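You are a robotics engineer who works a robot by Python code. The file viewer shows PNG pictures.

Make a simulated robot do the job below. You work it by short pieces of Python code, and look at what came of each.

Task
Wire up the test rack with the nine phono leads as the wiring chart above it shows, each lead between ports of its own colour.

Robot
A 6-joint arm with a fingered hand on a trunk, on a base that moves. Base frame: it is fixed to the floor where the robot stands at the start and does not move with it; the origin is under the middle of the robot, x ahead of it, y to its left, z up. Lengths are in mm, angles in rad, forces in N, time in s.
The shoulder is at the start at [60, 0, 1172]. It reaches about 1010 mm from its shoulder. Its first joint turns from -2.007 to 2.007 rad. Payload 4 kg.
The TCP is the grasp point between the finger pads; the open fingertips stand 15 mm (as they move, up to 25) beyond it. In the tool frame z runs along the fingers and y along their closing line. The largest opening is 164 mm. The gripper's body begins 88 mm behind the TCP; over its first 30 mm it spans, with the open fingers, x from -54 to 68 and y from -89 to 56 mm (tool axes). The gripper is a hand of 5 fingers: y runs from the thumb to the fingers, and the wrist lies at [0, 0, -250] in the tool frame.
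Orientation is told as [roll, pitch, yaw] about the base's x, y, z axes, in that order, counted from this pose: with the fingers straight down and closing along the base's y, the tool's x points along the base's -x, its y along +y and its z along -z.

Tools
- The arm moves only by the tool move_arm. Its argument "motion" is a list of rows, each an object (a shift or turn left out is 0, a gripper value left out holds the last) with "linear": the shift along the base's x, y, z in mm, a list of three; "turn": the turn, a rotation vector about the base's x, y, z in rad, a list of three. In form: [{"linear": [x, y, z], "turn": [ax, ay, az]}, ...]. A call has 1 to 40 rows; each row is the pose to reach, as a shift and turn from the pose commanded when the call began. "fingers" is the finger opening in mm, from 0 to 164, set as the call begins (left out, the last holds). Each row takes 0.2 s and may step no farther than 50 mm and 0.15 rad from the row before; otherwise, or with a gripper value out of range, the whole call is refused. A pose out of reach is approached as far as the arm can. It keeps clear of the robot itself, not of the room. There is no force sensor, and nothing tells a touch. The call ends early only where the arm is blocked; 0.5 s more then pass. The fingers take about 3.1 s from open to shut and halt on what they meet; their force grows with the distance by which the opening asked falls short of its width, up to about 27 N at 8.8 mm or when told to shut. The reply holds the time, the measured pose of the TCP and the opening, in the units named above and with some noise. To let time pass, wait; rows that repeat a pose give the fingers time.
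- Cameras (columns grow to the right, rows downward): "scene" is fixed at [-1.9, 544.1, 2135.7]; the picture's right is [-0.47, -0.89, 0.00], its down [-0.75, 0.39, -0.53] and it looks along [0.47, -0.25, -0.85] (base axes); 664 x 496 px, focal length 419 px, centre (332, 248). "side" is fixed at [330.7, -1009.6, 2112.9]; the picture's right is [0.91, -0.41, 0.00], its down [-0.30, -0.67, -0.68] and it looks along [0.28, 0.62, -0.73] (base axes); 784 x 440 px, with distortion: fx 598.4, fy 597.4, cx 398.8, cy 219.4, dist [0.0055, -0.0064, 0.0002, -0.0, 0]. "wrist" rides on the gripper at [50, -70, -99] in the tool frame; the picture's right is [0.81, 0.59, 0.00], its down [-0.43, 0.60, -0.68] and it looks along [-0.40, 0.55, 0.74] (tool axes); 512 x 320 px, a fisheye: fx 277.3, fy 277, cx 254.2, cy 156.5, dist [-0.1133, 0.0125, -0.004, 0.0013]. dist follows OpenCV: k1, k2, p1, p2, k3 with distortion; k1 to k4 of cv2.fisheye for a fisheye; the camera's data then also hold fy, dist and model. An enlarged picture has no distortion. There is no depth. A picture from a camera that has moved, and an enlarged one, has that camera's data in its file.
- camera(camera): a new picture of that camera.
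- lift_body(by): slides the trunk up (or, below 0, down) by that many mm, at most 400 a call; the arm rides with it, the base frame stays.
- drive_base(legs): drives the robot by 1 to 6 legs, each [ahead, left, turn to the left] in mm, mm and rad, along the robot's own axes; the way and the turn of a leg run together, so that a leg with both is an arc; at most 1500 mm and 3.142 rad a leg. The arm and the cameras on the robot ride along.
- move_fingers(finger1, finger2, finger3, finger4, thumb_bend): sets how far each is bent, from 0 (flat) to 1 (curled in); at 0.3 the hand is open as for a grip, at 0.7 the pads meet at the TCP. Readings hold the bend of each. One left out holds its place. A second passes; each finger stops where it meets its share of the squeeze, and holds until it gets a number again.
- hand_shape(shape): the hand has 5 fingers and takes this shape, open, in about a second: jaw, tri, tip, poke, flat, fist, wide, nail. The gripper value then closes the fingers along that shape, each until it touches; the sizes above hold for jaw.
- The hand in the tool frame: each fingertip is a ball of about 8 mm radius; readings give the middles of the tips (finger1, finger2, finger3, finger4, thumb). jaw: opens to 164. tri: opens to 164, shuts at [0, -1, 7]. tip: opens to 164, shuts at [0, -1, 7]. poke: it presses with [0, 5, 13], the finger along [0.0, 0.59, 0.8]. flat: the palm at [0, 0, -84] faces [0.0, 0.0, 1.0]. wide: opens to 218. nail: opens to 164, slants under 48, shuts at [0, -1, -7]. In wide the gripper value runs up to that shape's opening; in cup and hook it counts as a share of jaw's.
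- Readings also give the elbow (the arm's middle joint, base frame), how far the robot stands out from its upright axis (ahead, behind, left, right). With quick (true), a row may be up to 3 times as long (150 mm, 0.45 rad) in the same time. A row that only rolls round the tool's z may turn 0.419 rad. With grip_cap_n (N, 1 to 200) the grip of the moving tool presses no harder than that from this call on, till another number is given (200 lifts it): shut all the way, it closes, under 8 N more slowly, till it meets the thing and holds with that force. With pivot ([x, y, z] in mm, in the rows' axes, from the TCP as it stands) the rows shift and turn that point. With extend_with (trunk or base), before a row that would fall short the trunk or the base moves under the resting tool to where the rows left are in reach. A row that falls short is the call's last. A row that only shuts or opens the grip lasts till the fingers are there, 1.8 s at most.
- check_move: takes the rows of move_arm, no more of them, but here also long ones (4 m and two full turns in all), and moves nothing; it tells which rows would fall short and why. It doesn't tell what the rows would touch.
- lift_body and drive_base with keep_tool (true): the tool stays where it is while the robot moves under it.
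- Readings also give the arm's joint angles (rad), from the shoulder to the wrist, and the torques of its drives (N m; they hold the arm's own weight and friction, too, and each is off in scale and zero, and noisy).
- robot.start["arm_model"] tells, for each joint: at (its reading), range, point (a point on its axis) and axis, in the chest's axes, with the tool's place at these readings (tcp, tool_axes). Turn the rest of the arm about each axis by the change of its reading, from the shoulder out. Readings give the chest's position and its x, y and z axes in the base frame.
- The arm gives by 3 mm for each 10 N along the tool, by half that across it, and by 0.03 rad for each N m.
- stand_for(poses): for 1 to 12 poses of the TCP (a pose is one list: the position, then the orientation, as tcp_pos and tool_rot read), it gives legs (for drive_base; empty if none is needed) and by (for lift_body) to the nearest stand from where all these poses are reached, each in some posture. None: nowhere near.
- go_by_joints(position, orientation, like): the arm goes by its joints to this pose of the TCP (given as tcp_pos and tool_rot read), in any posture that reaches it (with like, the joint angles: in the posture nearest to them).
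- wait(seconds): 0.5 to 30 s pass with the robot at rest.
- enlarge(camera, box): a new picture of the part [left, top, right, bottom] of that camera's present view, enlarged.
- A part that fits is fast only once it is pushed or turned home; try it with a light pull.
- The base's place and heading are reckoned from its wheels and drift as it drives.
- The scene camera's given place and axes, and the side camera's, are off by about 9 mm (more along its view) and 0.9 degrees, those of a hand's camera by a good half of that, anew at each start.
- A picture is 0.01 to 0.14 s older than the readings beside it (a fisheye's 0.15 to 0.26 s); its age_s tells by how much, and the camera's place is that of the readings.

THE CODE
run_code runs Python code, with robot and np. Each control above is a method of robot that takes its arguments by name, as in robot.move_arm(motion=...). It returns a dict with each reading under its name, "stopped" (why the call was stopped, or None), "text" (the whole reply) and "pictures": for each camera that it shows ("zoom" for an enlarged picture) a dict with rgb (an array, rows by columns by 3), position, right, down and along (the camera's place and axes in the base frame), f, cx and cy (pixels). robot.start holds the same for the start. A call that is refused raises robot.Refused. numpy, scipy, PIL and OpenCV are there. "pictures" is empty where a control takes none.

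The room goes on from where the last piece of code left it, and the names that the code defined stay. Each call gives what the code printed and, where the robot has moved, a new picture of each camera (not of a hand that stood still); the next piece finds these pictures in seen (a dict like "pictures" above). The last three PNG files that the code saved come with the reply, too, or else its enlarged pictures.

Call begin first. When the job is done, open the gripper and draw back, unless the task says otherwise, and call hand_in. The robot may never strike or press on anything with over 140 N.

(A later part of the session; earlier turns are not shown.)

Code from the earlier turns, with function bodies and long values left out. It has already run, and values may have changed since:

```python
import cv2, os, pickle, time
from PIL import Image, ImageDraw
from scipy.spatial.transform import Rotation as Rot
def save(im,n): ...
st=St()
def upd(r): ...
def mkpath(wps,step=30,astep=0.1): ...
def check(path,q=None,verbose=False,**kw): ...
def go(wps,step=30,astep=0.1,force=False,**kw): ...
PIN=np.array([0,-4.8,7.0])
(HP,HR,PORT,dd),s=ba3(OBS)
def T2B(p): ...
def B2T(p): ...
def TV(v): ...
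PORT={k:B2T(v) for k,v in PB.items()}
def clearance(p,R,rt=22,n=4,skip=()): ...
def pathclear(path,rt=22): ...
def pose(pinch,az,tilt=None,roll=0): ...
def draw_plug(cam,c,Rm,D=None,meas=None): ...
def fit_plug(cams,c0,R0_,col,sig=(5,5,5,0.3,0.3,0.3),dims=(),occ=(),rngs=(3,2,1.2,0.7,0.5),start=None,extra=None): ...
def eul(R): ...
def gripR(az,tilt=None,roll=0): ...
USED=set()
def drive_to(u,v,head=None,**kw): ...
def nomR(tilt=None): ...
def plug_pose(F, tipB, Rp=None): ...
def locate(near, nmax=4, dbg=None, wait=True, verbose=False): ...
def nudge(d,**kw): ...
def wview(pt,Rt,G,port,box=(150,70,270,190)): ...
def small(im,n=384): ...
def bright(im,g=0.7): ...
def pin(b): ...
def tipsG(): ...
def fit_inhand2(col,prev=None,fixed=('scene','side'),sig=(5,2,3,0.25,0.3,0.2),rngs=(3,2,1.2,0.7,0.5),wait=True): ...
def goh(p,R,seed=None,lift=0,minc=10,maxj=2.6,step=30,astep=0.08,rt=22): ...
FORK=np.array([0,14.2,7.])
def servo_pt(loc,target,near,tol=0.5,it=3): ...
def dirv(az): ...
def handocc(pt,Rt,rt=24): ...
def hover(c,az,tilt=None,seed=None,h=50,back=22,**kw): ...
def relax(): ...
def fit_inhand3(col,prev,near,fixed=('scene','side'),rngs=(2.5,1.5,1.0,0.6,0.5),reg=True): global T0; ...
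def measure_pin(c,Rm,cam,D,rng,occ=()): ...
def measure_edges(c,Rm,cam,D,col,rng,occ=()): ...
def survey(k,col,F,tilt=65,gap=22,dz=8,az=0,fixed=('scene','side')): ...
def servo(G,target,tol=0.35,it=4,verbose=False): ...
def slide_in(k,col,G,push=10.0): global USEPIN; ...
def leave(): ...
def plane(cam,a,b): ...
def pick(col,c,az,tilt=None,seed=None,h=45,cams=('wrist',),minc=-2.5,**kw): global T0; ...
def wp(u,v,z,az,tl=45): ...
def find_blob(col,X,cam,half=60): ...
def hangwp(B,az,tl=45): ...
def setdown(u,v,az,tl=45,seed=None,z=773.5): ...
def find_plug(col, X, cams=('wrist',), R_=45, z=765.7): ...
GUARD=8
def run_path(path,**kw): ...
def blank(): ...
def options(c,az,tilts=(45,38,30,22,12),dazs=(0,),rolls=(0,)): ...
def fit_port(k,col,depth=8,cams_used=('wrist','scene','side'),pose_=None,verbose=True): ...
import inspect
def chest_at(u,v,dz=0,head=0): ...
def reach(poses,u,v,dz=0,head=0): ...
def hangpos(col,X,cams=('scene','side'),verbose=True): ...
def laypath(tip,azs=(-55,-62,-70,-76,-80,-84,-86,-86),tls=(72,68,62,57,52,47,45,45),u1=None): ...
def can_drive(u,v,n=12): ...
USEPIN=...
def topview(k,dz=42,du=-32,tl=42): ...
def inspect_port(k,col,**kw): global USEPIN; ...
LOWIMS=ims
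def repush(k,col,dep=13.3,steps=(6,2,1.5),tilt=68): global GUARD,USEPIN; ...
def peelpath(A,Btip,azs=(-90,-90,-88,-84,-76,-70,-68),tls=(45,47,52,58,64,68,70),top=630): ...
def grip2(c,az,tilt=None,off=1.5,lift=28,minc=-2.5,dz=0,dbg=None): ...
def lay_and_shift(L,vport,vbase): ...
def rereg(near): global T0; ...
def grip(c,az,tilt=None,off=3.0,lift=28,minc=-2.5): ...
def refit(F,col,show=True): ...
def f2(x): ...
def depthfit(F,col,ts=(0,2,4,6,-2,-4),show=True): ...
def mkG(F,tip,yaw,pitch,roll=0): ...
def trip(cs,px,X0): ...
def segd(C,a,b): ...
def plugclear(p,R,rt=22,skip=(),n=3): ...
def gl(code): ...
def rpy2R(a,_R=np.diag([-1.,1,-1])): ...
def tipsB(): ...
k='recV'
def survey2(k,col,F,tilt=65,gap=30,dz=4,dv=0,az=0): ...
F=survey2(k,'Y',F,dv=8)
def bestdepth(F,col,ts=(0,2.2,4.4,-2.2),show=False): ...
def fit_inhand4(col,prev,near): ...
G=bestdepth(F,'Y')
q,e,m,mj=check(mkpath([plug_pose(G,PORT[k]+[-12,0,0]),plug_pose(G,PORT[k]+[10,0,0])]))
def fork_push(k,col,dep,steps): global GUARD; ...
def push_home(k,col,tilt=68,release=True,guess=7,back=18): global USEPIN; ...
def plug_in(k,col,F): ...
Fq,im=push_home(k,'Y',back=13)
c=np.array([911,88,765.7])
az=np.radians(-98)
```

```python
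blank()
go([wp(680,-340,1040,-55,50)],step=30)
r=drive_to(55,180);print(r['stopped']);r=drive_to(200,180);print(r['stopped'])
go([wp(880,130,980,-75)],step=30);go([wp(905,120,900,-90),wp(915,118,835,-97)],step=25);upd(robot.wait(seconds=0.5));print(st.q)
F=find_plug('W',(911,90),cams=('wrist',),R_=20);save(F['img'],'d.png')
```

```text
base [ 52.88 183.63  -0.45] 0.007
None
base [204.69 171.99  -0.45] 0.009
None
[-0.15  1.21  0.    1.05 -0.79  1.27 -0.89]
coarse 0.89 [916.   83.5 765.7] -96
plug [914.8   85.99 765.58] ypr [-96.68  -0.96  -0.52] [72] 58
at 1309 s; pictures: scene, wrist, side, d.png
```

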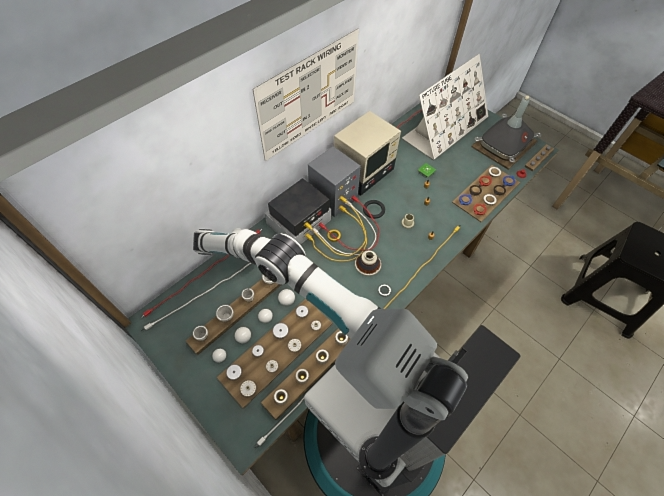

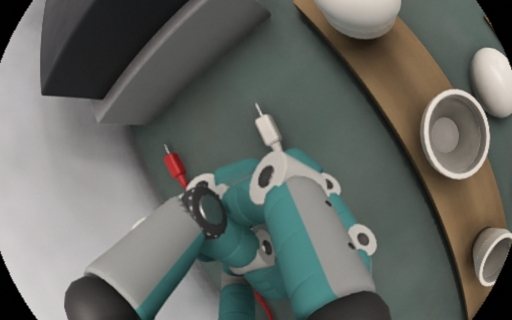

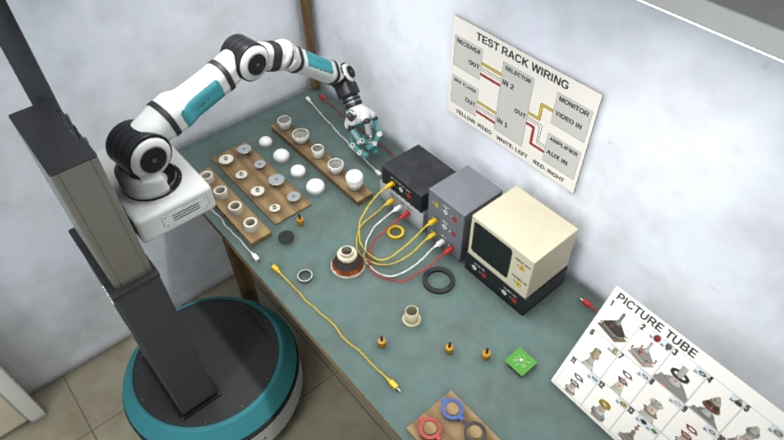

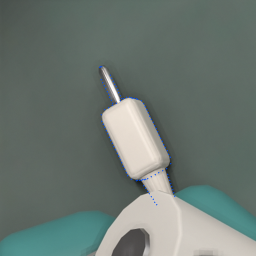

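```python
blank()
c=F['c'].copy();c[2]=765.7
grip(c,F['az'],off=3.0)
F=fit_inhand2('W',None,fixed=());save(F['img'],'d.png')
```

```text
tips [-11.5 -11.6   9.4  11.2 -12.4   9.1] -> [-12.1 -12.5   8.8  11.2 -12.4   9.1] gap 23.3
 wrist only: tip [34.11 -2.49 -0.66] [-2.04  1.21  5.1 ] 35 35
in hand: centre-mid [ 3.78 -2.04 -2.31] tip [34.11 -2.49 -0.66] yaw,pitch(down+),roll [-2.04  1.21  5.1 ] n [35] 35
at 1320 s; pictures: scene, wrist, side, d.png
```

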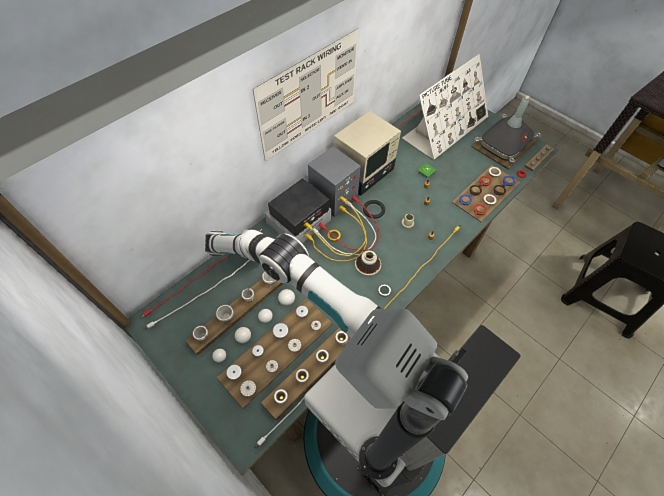

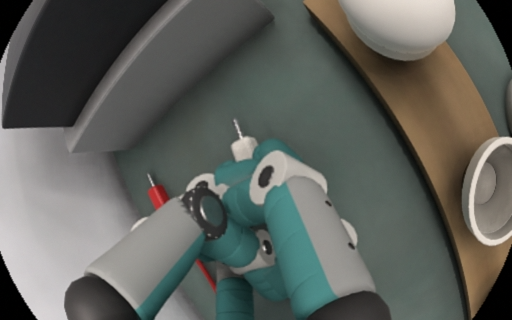

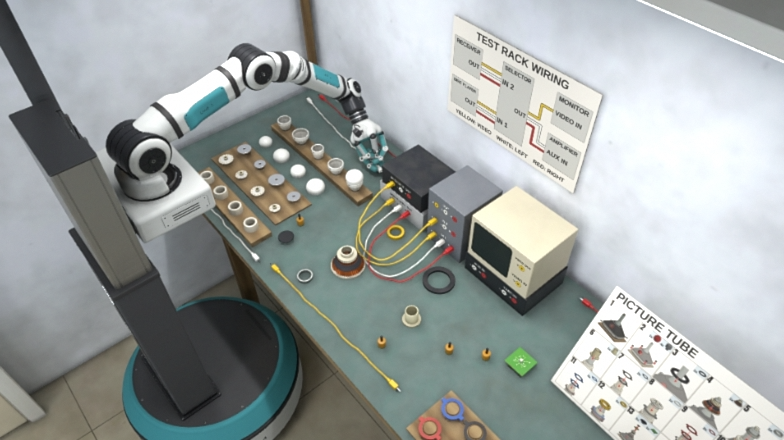

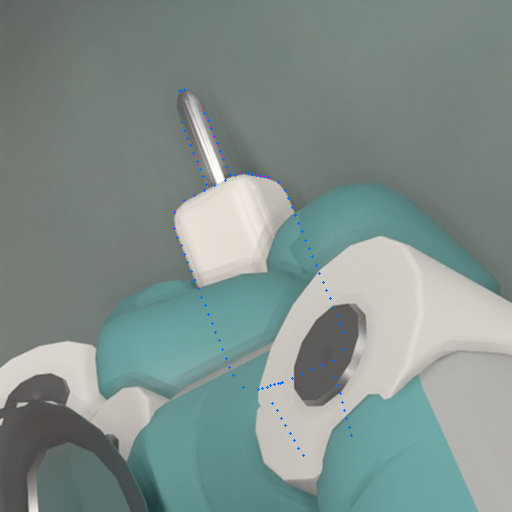

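```python
blank()
W=[wp(916,100,860,-93,45),wp(922,115,980,-80,48),wp(935,140,1120,-65,58),wp(945,170,1260,-50,68),wp(945,180,1330,-45,72),wp(945,180,1400,-45,75)]
print(check(mkpath(W)),pathclear(mkpath(W)[3:],18))
go(W[:3],step=20);go(W[3:5],step=12);go(W[5:],step=15);upd(robot.wait(seconds=1.0));print(tipsG())
r=drive_to(140,178)
L=laypath((703,66),azs=(-70,-80,-86,-88,-88,-88,-88,-86),tls=(68,65,60,56,52,47,45,45),u1=712)
W0_=[wp(730,40,1385,-66,70),wp(716,26,1340,-68,68),wp(716,26,1290,-70,68)]
print(check(mkpath(W0_+L)))
go(W0_[:1],step=20,astep=0.06);go(W0_[1:],step=14);upd(robot.wait(seconds=1.5));print(tipsG())
save(robot.enlarge(camera='side',box=[260,100,460,260])['pictures']['zoom']['rgb'],'d.png')
```

```text
(array([-0.32,  0.27,  0.  ,  1.45, -1.35,  1.1 , -1.54]), np.float64(2.4785344436054876e-15), np.float64(0.21214472159594777), np.float64(0.05962653412144858)) [('bulb', 72.5), ('wall', 83.4), ('cup2', 86.5)]
[-12.1 -12.5   8.8  11.2 -12.4   9.1]
base [137.63 181.67  -0.45] 0.006
(array([ 0.71,  1.11,  0.  ,  1.19, -1.19,  0.58, -1.38]), np.float64(2.3639421352140396e-15), np.float64(0.1439421412650217), np.float64(0.07108112208129724))
[-12.1 -12.5   8.8  11.2 -12.4   9.1]
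at 1340 s; pictures: scene, wrist, side, d.png
```

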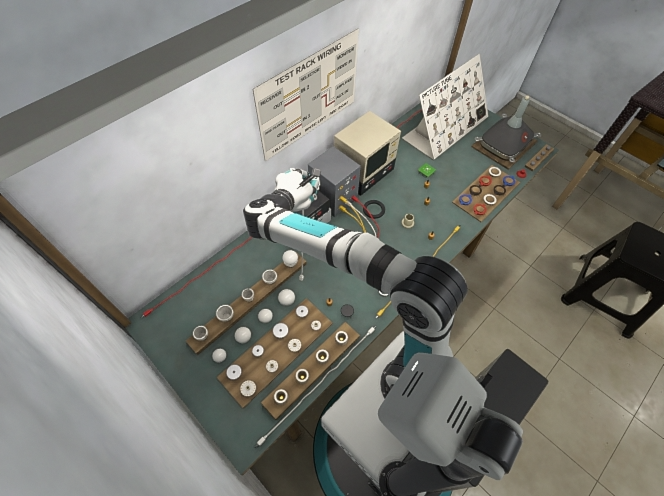

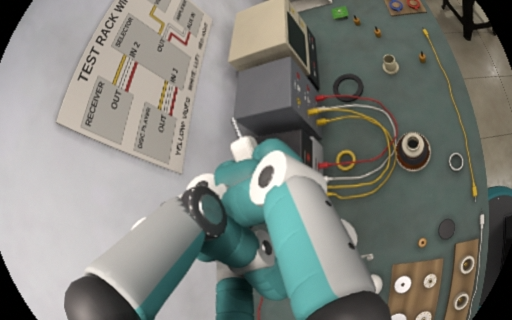

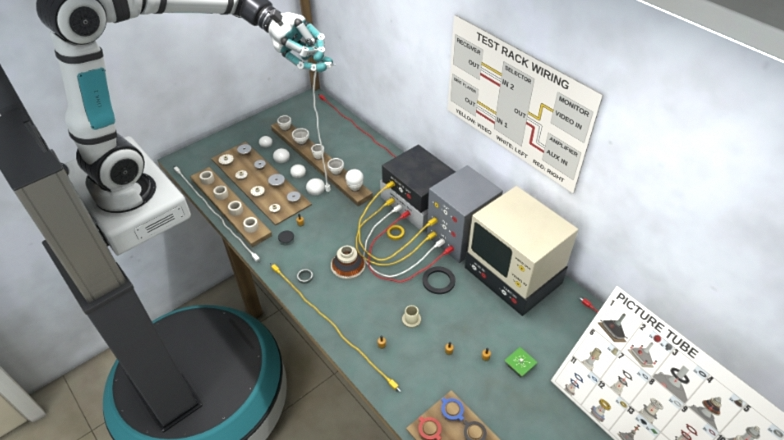

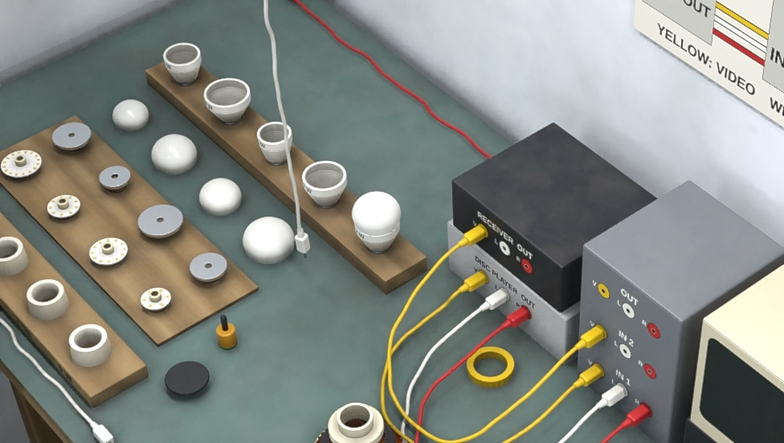

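```python
blank()
def lay_and_shift(L,vport,vbase,vend=-300):
    go([(L[0][0]+TV([0,0,12]),L[0][1])],step=8);go(L[:3],step=12);go(L[3:5]+[wp(722,vend,1040,-82,48)],step=18)
    q,mm,ee=can_drive(70,-160);assert mm>0.05 and ee<0.01,(q,mm,ee)
    drive_to(70,-160,keep_tool=True)
    go([wp(742,min(vend,vport-10),990,-48,50)],step=15,astep=0.07)
    q,mm,ee=can_drive(52,vbase);assert mm>0.05 and ee<0.01,(q,mm,ee)
    drive_to(52,vbase,keep_tool=True);print(tipsG())
k='in2L';P=PORT[k]
lay_and_shift(L,P[1],-510)
go([wp(762,P[1]-14,P[2]+80,-22,54),wp(775,P[1],P[2]+45,0,60)],step=15,astep=0.07);print(rereg(P))
F=fit_inhand2('W',None,fixed=())
F=survey2(k,'W',F,gap=24,dz=16,dv=-6);save(F['img'],'d.png')
```

```text
base [  71.55 -160.95   -0.45] 0.023
base [  52.1  -514.18   -0.45] 0.017
[-12.1 -12.5   8.8   9.9 -12.    9. ]
(array([-1.95,  0.33,  1.72]), 4)
 wrist only: tip [35.88 -0.99 -2.97] [-3.54  3.23 -4.63] 30 22
in hand: centre-mid [ 5.51 -0.53 -3.91] tip [35.88 -0.99 -2.97] yaw,pitch(down+),roll [-3.54  3.23 -4.63] n [30] 22
ports 4 drift [ 0.11 -0.13 -0.16] | centre-mid [ 4.73 -1.4  -4.61] tip [35.19 -0.45 -2.27] ypr [-0.33  0.06 -6.53] n [33, 31, 34] 68
    0 [35.2  -0.44 -2.29] [-0.32  0.17 -6.05] 67 [33, 31, 34]
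    2.2 [35.18 -0.43 -2.31] [-0.28  0.2  -6.13] 66 [33, 31, 33]
    4.4 [35.91  1.18 -5.32] [ -0.05   0.15 -15.21] 38 [30, 4, 33]
    -2.2 [35.17 -0.44 -2.29] [-0.09  0.5  -5.69] 63 [34, 31, 34]
best: tip [35.2  -0.44 -2.29] ypr [-0.32  0.17 -6.05] 67 [33, 31, 34]
at 1375 s; pictures: scene, wrist, side, d.png
```

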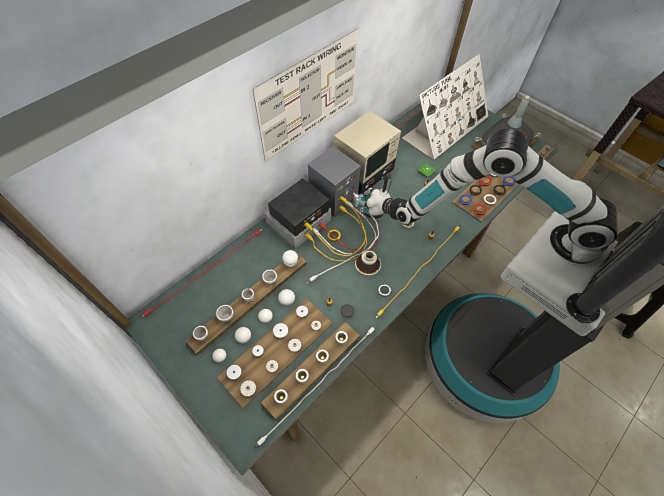

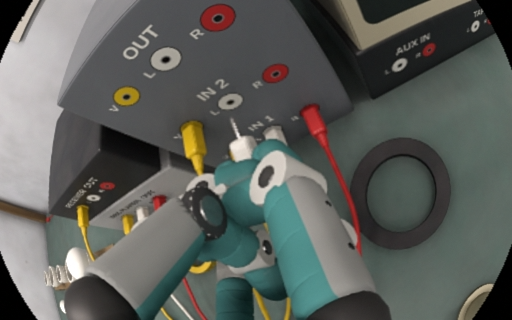

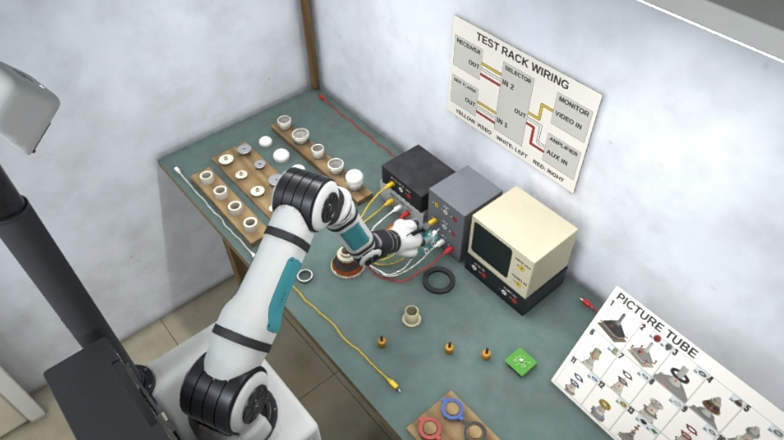

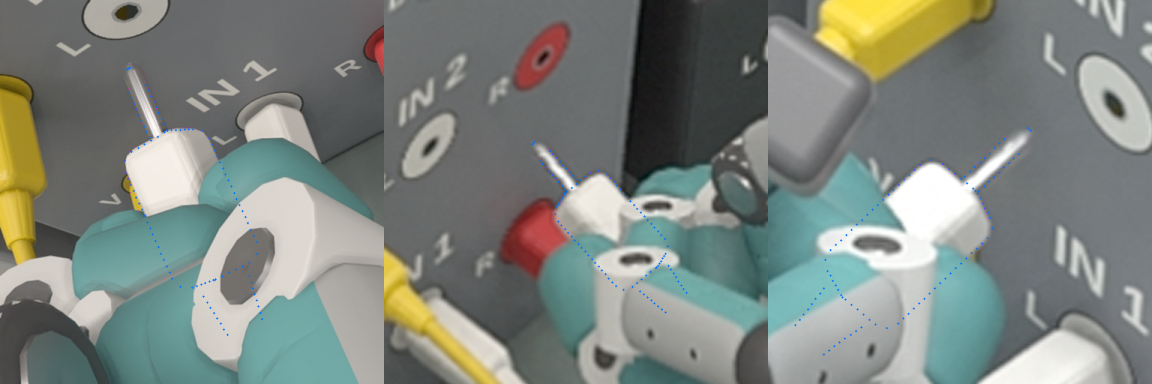

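```python
blank()
print(plugclear(*plug_pose(F,P+[10,0,0]),18))
Fq=plug_in(k,'W',F)
```

```text
[('in2V', 7.2), ('in1L', 49.2), ('in1V', 53.1)]
servo ports 4 err [-0.39  0.2   0.11]
tip shift in picture [ 0.37 -0.95 -0.31] 20
Traceback (most recent call last):
  File "code176", line 4, in <module>
    Fq=plug_in(k,'W',F)
  File "code170", line 41, in plug_in
    Fq,im=slide_in(k,col,F);im=cv2.resize(im,(768,256),interpolation=cv2.INTER_AREA);save(im,'d.png')
          ~~~~~~~~^^^^^^^^^
  File "code79", line 20, in slide_in
    save(small(bright(im0)),'d.png');raise RuntimeError('plug moved in the hand')
                                     ^^^^^^^^^^^^^^^^^^^^^^^^^^^^^^^^^^^^^^^^^^^^
RuntimeError: plug moved in the hand
at 1379 s; pictures: scene, wrist, side, d.png
```

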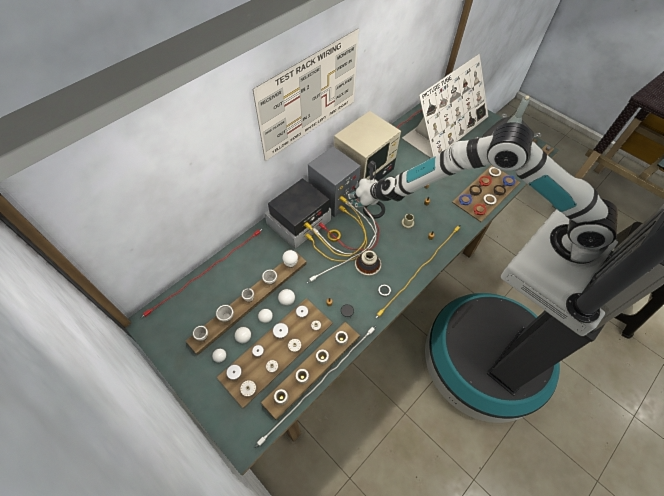

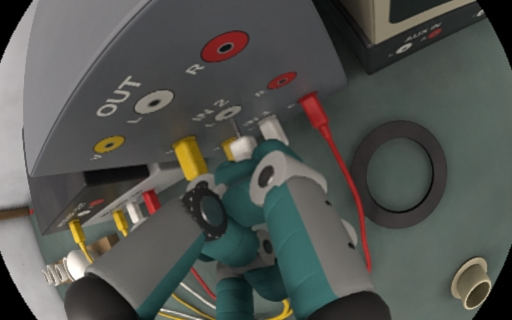

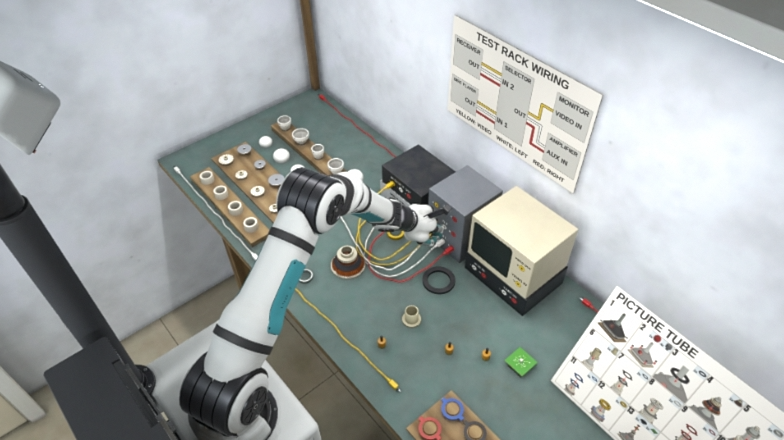

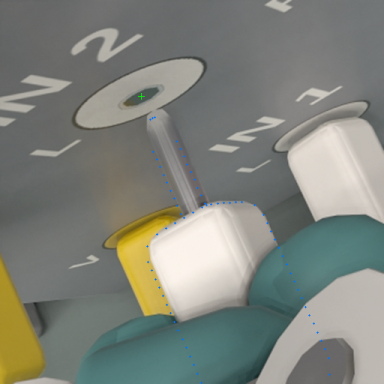

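```python
blank()
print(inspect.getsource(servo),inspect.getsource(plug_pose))
def slide_in(k,col,G,push=10.0,approach=True):
    global USEPIN
    G=dict(G)
    p,R=plug_pose(G,PORT[k]+[-12,0,0]);cl=clearance(*plug_pose(G,PORT[k]+[push,0,0]),18);assert cl[0][1]>2,cl
    cl=plugclear(*plug_pose(G,PORT[k]+[push,0,0]),18);assert cl[0][1]>2,cl
    if approach:
        go([(p+TV([-6,0,5]),R),(p,R)],step=10,astep=0.06)
        go([plug_pose(G,PORT[k]+[-5,0,0.2])],step=8)
    for it in range(3):
        pt,Rt,e=servo(G,PORT[k]+[-3.5,0,0.2])
        im0,tc=wview(pt,Rt,G,PORT[k],(200,95,280,175))
        Fc=fit_plug([tc],G['c'],G['R'],col,sig=(1,1,1,0.03,0.03,0.03),occ=handocc(np.zeros(3),np.eye(3),18),rngs=(1.2,0.7,0.5))
        dl=Fc['c']+Fc['R']@[25.4,0,0]-G['tip'];r_=G['tip']-HP;r_/=np.linalg.norm(r_);dl=dl-r_*(dl@r_);dt=Rt@dl;print('tip shift in picture',dt,Fc['good'])
        if np.linalg.norm(dt[1:])<0.6: break
        if np.linalg.norm(dt[1:])>2.0 or it==2:
            save(small(bright(im0)),'d.png');raise RuntimeError('plug moved in the hand')
        G['tip']=G['tip']+0.8*dl;G['c']=G['c']+0.8*dl
    nudge([e[0]+3.5+2.5,e[1],e[2]+0.2],step=2);nudge([push-2.5,0,0.3],step=2.5)
    pt,Rt,n=locate(PORT[k]);im1,tc=wview(pt,Rt,G,PORT[k],(200,95,280,175))
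    USEPIN=False
    try: Fq=fit_port(k,col,7,('wrist',),(pt,Rt,n))
    finally: USEPIN=True
    print('hand-model tip',pt+Rt@G['tip']-PORT[k],tipsG())
    return Fq,np.hstack([small(bright(im0),320),small(bright(im1),320),small(Fq['img'],320)])
Fq,im=slide_in(k,'W',F,approach=False);save(im,'d.png')
```

```text
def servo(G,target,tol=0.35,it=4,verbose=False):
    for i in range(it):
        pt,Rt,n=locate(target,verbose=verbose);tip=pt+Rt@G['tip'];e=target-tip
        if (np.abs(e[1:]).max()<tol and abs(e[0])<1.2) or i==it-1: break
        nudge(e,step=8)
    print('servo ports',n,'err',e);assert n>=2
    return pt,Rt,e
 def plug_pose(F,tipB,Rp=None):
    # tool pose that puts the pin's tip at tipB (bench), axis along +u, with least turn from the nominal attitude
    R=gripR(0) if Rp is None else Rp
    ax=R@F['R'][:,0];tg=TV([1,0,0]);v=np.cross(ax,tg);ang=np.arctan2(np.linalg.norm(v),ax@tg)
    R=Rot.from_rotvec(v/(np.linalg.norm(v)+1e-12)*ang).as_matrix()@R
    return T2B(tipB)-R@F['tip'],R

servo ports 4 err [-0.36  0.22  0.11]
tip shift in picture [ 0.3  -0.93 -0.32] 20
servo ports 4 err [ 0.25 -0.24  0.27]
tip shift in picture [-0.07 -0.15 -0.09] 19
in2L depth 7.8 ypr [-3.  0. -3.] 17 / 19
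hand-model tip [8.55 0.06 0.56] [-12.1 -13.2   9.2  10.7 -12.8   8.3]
at 1384 s; pictures: scene, wrist, side, d.png
```

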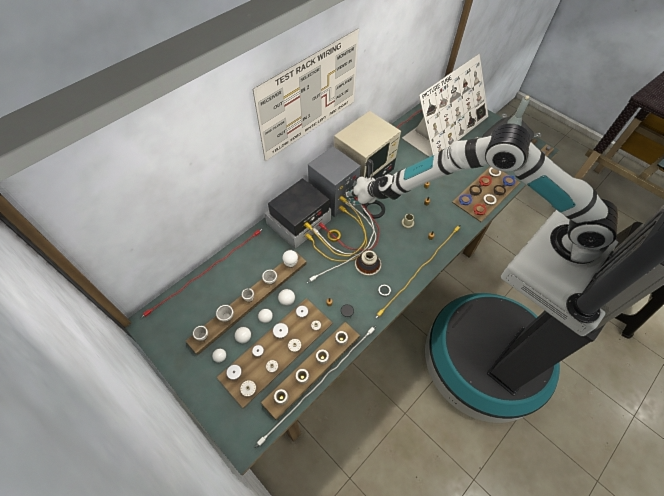

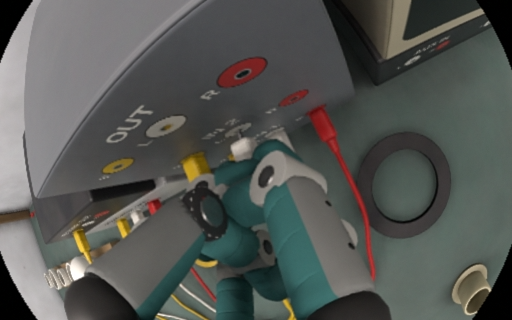

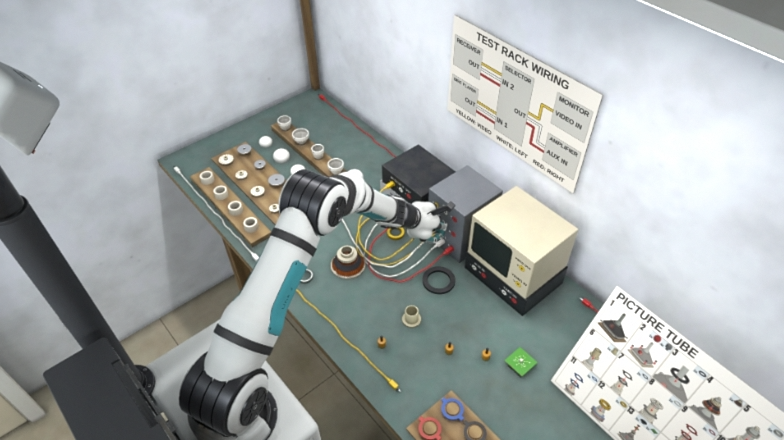

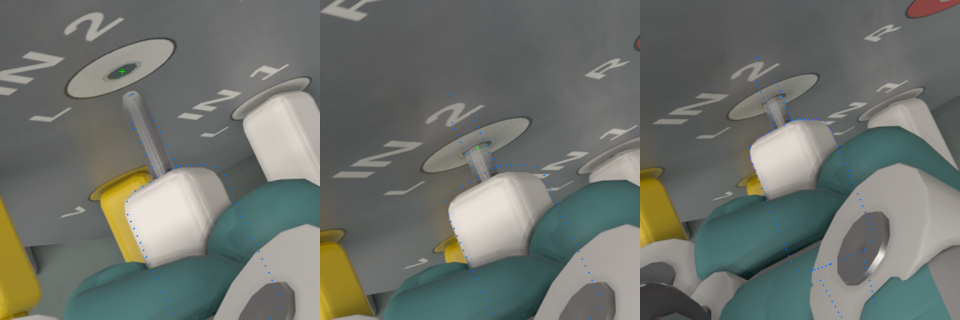

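```python
blank()
Fq,im=push_home(k,'W',back=16);save(im,'d.png')
assert k in USED
leave();go([wp(720,-300,975,-5,55)],step=25)
r=drive_to(52,-335)
goh(*wp(704,-10,910,90),seed=[-0.3,1.1,0,1.3,-1.9,-0.8,-2.2]);print(st.q)
F=find_plug('W',(708,55),cams=('wrist',),R_=40)
c=F['c'].copy();c[2]=765.7;options(c,F['az'],tilts=(45,),dazs=(0,-12));save(np.hstack([im,F['img']]),'d.png')
```

```text
in2L depth 7.6 ypr [-1.  0. -1.] 38 / 41
in2L depth 12.2 ypr [-0.  0.  8.] 45 / 47
  pushed 8 fork [-33.33  -0.2    0.97] [-12.2 -12.9   6.4   9.6 -14.9   8. ] j1,j6 [1.59 1.76]
in2L depth 12.5 ypr [1. 0. 9.] 40 / 40
  pushed 11 fork [-30.27   0.47   1.81] [-10.8 -13.3   7.1   7.4 -13.4   3.8] j1,j6 [1.97 0.76]
in2L depth 13.0 ypr [  3.   0. -10.] 39 / 39
  pushed 13 fork [-29.69  -0.33  -0.62] [-11.8 -14.1   8.4  11.5 -11.3   5.9] j1,j6 [2.22 1.47]
in2L depth 13.3 ypr [ 2.  1. -7.] 60 / 61
HOME in2L
base [  49.9  -340.82    0.82] 0.02
[-0.24  0.89  0.    1.46 -2.07 -0.9  -2.07]
coarse 0.95 [705.   48.  765.7] 84
plug [705.7   45.67 766.  ] ypr [84.47 -0.51 -2.66] [82] 63
45 0 0 [('cupboard', 33.1), ('bulb', 34.4)] [(array([-0.34,  1.2 ,  1.3 ,  1.3 ,  0.72,  0.95]), 0.69)]
45 -12 0 [('bulb', 41.2), ('cupboard', 41.2)] [(array([-0.37,  1.14,  1.44,  1.58,  0.58,  0.86]), 0.84)]
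at 1414 s; pictures: scene, wrist, side, d.png
```

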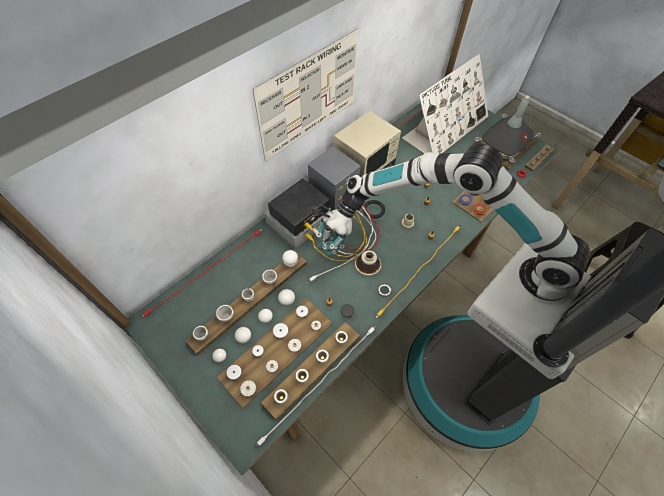

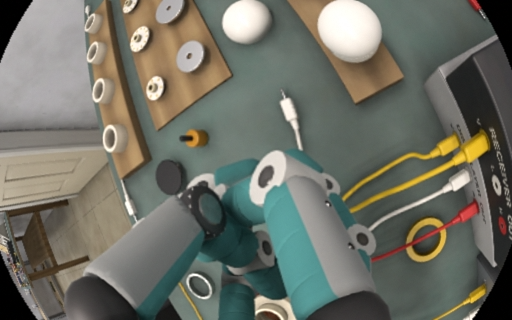

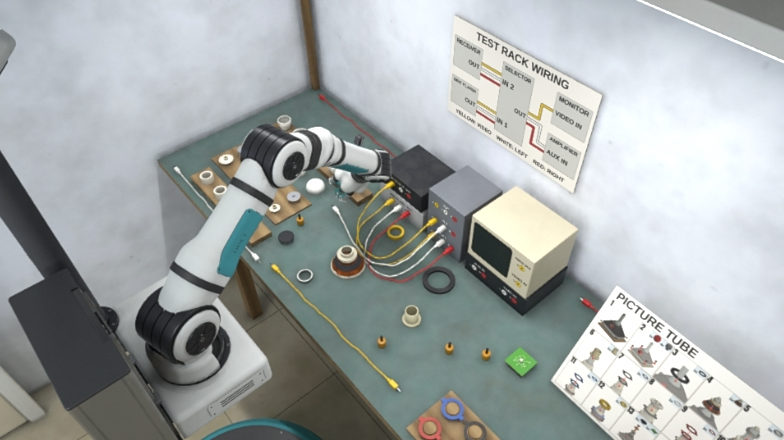

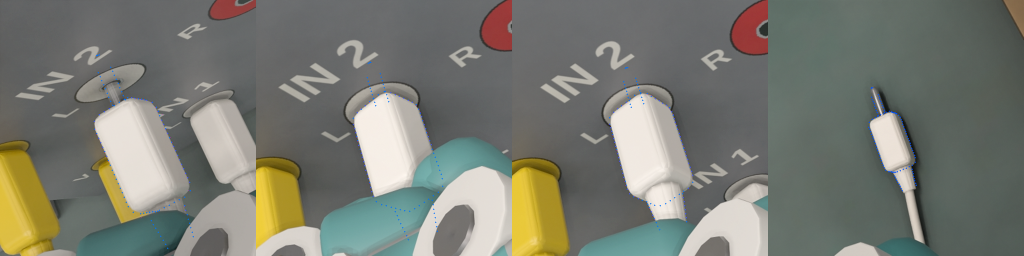

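```python
blank()
F=pick('W',c,F['az'])
tG=tipsG();assert max(-tG[1],-tG[4])<14.5 and abs(tG[0]+tG[3])<5,tG
k='recL';P=PORT[k]
go([wp(712,15,890,65)],step=15,astep=0.07)
goh(*wp(750,P[1]+10,P[2]+65,5,55),seed=[-0.45,1,0,1.6,-2.3,0.6,-0.5],step=15,astep=0.06);print(st.q,tipsG())
go([wp(775,P[1],P[2]+35,0,60)],step=15,astep=0.07);print(rereg(P))
F=fit_inhand2('W',None,fixed=())
F=survey2(k,'W',F,gap=16,dz=28,dv=-8);save(F['img'],'d.png')
```

```text
plug [708.06  43.86 766.02] ypr [84.48  0.67 -3.56] [60] 56
tightened
tips [-11.6 -16.4   8.2  11.5 -16.5   7.4] -> [-11.3  -8.    7.   11.3  -7.9   5.8] gap 22.6
 wrist only: tip [37.68 -4.93 10.33] [-4.18 -6.03  4.42] 44 42
in hand: centre-mid [ 6.16 -3.09  0.49] tip [37.68 -4.93 10.33] yaw,pitch(down+),roll [-4.18 -6.03  4.42] n [44] 42
[-0.47  0.68  0.    1.91 -2.4   0.49 -0.44] [-12.1  -8.7   7.1  11.3  -7.9   5.8]
(array([ 0.5 ,  0.97, -0.11]), 2)
 wrist only: tip [38.4  -4.47  8.52] [ -8.54 -12.19  -0.98] 26 24
in hand: centre-mid [ 7.73 -1.18 -3.74] tip [38.4  -4.47  8.52] yaw,pitch(down+),roll [ -8.54 -12.19  -0.98] n [26] 24
ports 1 drift [-0.38  0.14 -0.24] | centre-mid [ 7.89 -0.96 -4.11] tip [39.36 -1.36  1.43] ypr [-1.79  3.07 -8.75] n [41, 21, 27] 58
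    0 [39.36 -1.29  1.48] [-1.62  2.99 -8.49] 60 [38, 21, 25]
    2.2 [39.52 -1.36  1.66] [-2.18  2.03 -6.61] 53 [34, 21, 28]
    4.4 [39.58 -1.45  1.74] [-2.92  0.83 -6.36] 56 [35, 19, 27]
    -2.2 [39.02 -2.74  3.6 ] [-4.8  -1.03 -9.56] 50 [38, 24, 25]
best: tip [39.36 -1.29  1.48] ypr [-1.62  2.99 -8.49] 60 [38, 21, 25]
at 1439 s; pictures: scene, wrist, side, d.png
```

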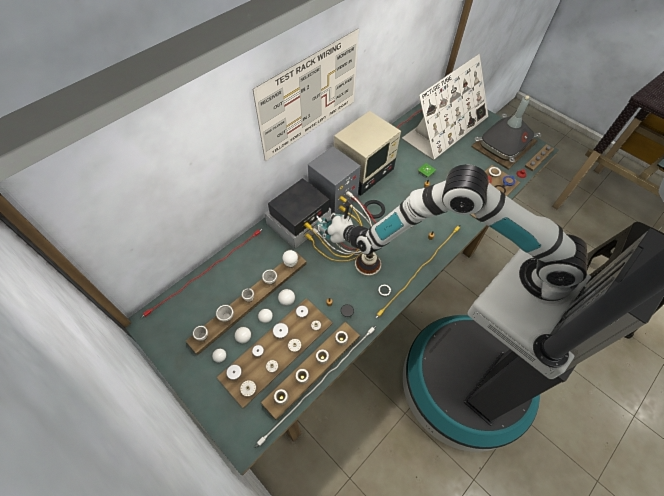

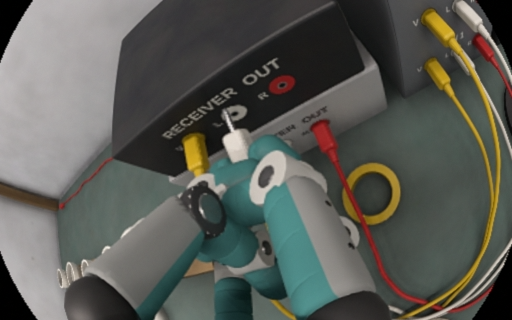

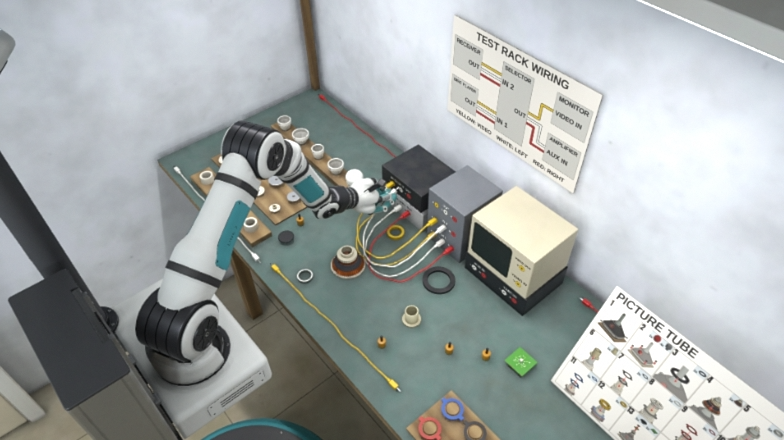

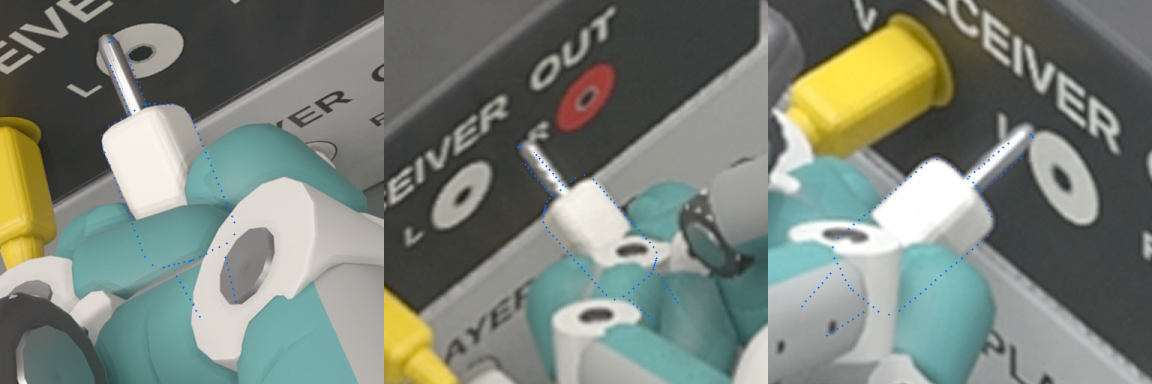

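```python
blank()
F1=F
F=survey2(k,'W',F1,gap=22,dz=22,dv=-62);save(F['img'],'d.png')
```

```text
ports 2 drift [ 0.24  0.64 -0.82] | centre-mid [ 7.55 -1.05 -3.75] tip [39.01 -2.17  3.81] ypr [-3.42 -1.5  10.72] n [23, 27, 27] 39
    0 [38.99 -2.05  3.79] [-3.22 -1.26 11.79] 37 [22, 27, 27]
    2.2 [38.99 -1.94  3.97] [-2.91 -1.67 10.87] 37 [22, 27, 27]
    4.4 [38.71  0.04  0.22] [ 2.14  7.83 11.89] 30 [20, 7, 21]
    -2.2 [38.97 -1.85  4.07] [-2.66 -1.85 10.59] 38 [22, 28, 27]
best: tip [38.97 -1.85  4.07] ypr [-2.66 -1.85 10.59] 38 [22, 28, 27]
at 1441 s; pictures: scene, wrist, side, d.png
```

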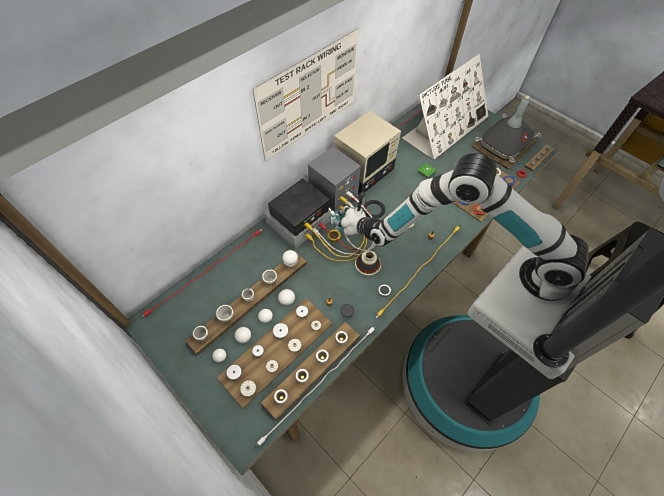

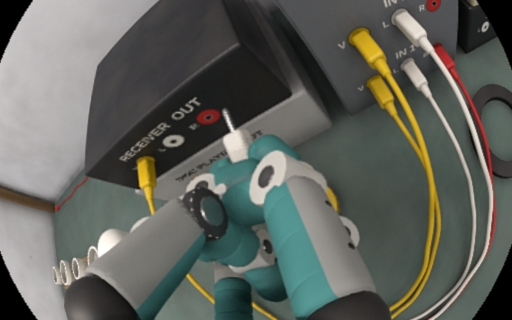

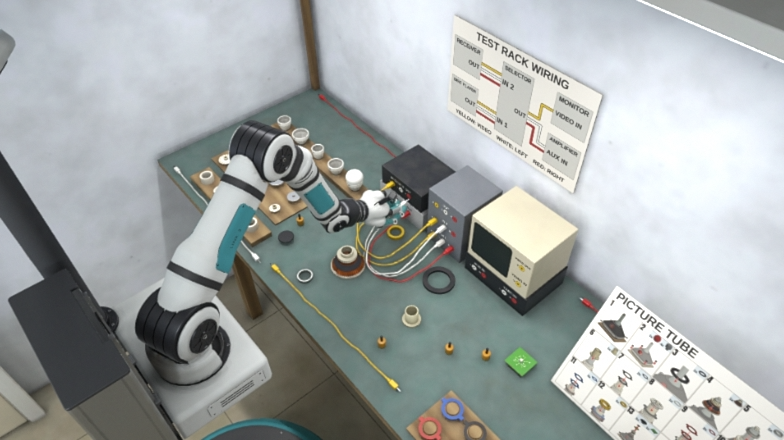

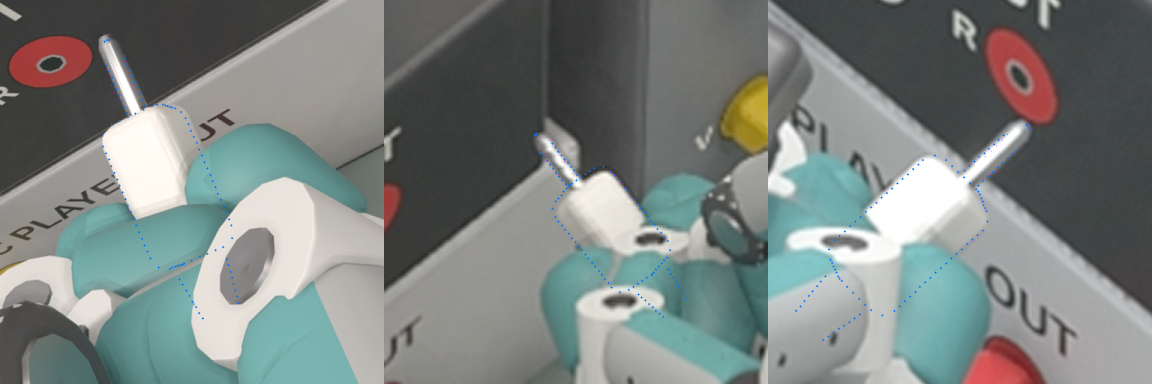

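```python
blank()
G=mkG(F,(39.3,-1.8,3.1),-2.5,-0.5,0)
go([(T2B(P+[-24,0,20])-gripR(0,np.radians(60))@G['tip'],gripR(0,np.radians(60)))],step=12)
q,e,m,mj=check(mkpath([plug_pose(G,P+[-12,0,0]),plug_pose(G,P+[10,0,0])]));print(q,m);assert m>0.08
Fq,im=slide_in(k,'W',G);save(im,'d.png')
```

```text
[-0.38  0.93  0.    1.53 -1.82  0.25 -1.05] 0.5108922198785524
servo ports 2 err [ 0.38 -0.23  0.52]
tip shift in picture [0.24 0.52 0.32] 32
servo ports 2 err [ 0.34 -0.37  0.22]
tip shift in picture [-0.07  0.04 -0.01] 24
recL depth 6.5 ypr [ 1.  0. -8.] 18 / 20
hand-model tip [8.1  0.37 0.66] [-11.6  -8.4   8.5  10.7  -9.    6.6]
at 1454 s; pictures: scene, wrist, side, d.png
```

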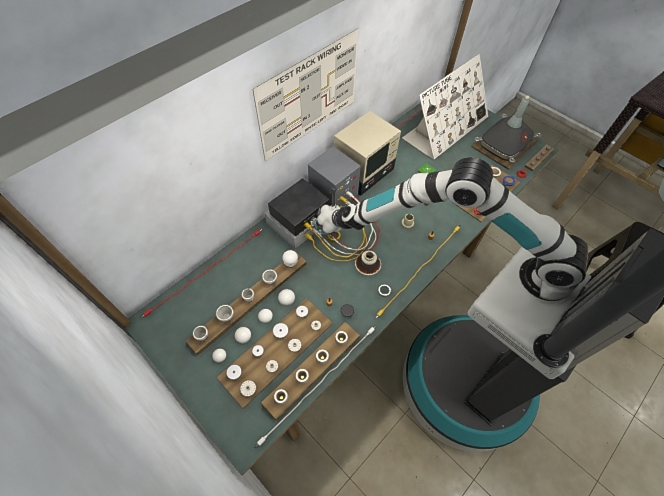

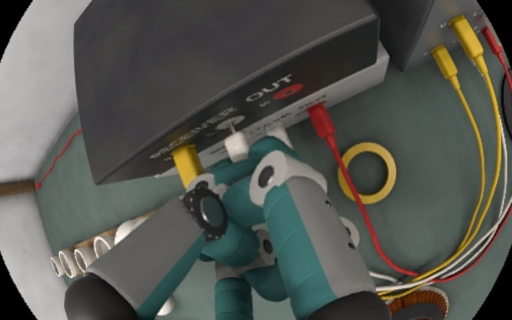

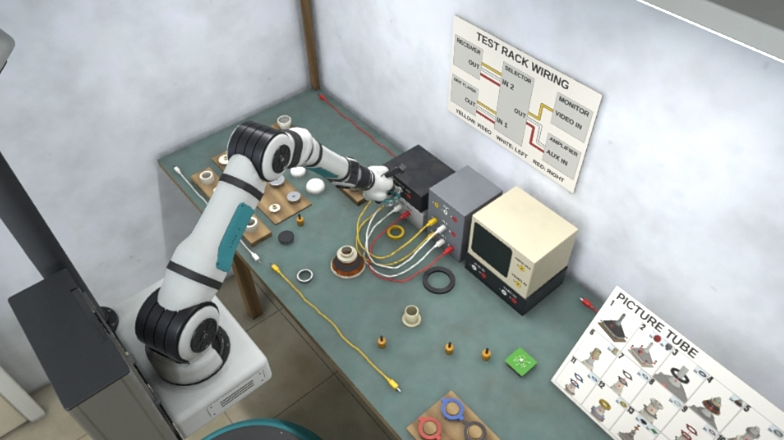

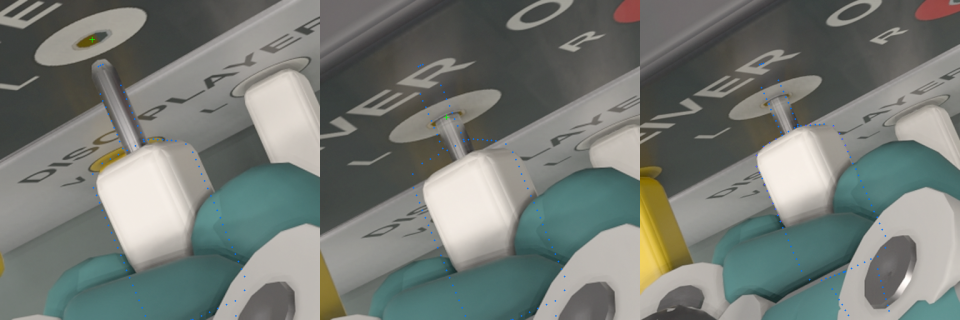

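```python
blank()
Fq,im=push_home(k,'W',back=12);save(im,'d.png')
```

```text
recL depth 6.4 ypr [  2.   1. -18.] 39 / 45
recL depth 11.2 ypr [ 2. -0.  9.] 40 / 42
  pushed 8 fork [-33.78  -0.34   0.78] [-11.2 -16.3   6.   10.2 -12.5   7.1] j1,j6 [1.3  1.35]
recL depth 11.8 ypr [ 3. -0. 11.] 31 / 31
  pushed 11 fork [-30.03   0.33   3.59] [ -9.9 -13.7   5.8  14.2  -8.5   5.9] j1,j6 [2.67 0.84]
recL depth 16.4 ypr [ 0. -0. 12.] 25 / 30
  pushed 13 fork [-29.5   -0.99  -1.01] [ -8.  -21.1  12.2  12.1  -3.    3.7] j1,j6 [0.7 1.8]
recL depth 12.9 ypr [  2.   1. -22.] 56 / 56
HOME recL
at 1472 s; pictures: scene, wrist, side, d.png
```

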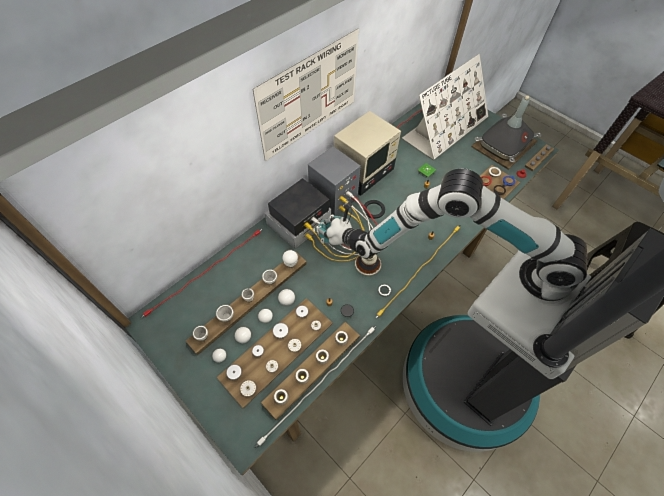

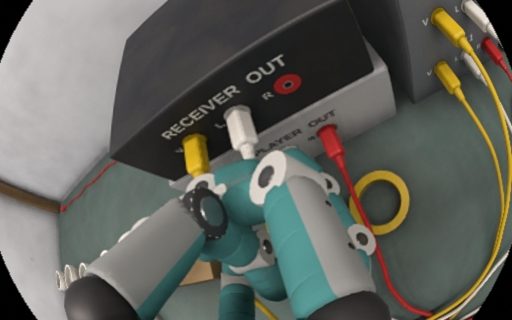

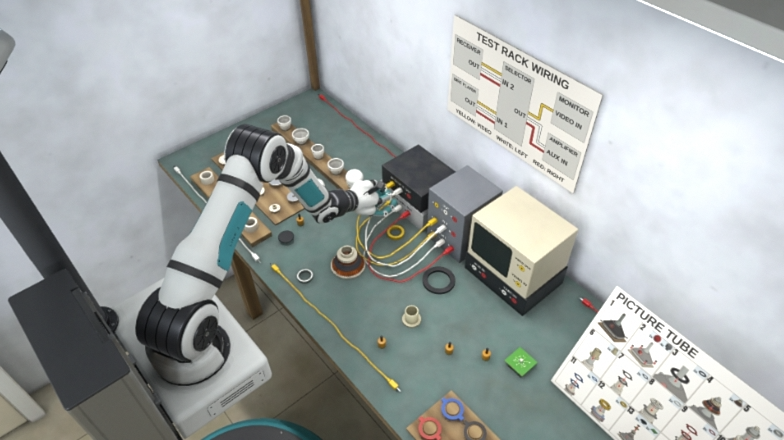

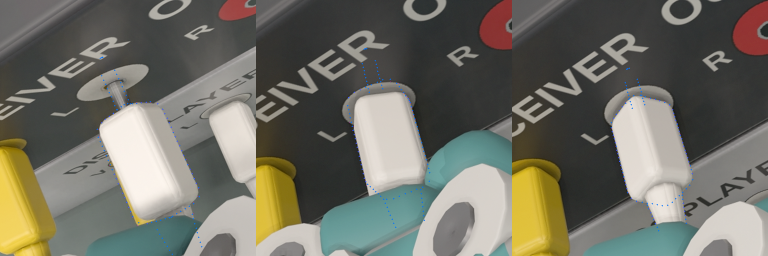

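```python
blank()
leave();ims=[]
for k_,col in (('recL','W'),('recV','Y')):
    W=topview(k_);print(clearance(*W,27)[:1],plugclear(*W,27)[:1]);go([W],step=15)
    im_,Fq=inspect_port(k_,col);ims.insert(0,im_)
save(np.hstack(ims+LOWIMS),'d.png')
```

```text
[('disc', 25.1)] [('recV', 25.0)]
recL depth 12.9 ypr [  2.   1. -25.] 35 / 36
[('disc', 25.1)] [('recV', 27.4)]
recV depth 13.6 ypr [ 1. -0.  7.] 48 / 51
at 1479 s; pictures: scene, wrist, side, d.png
```

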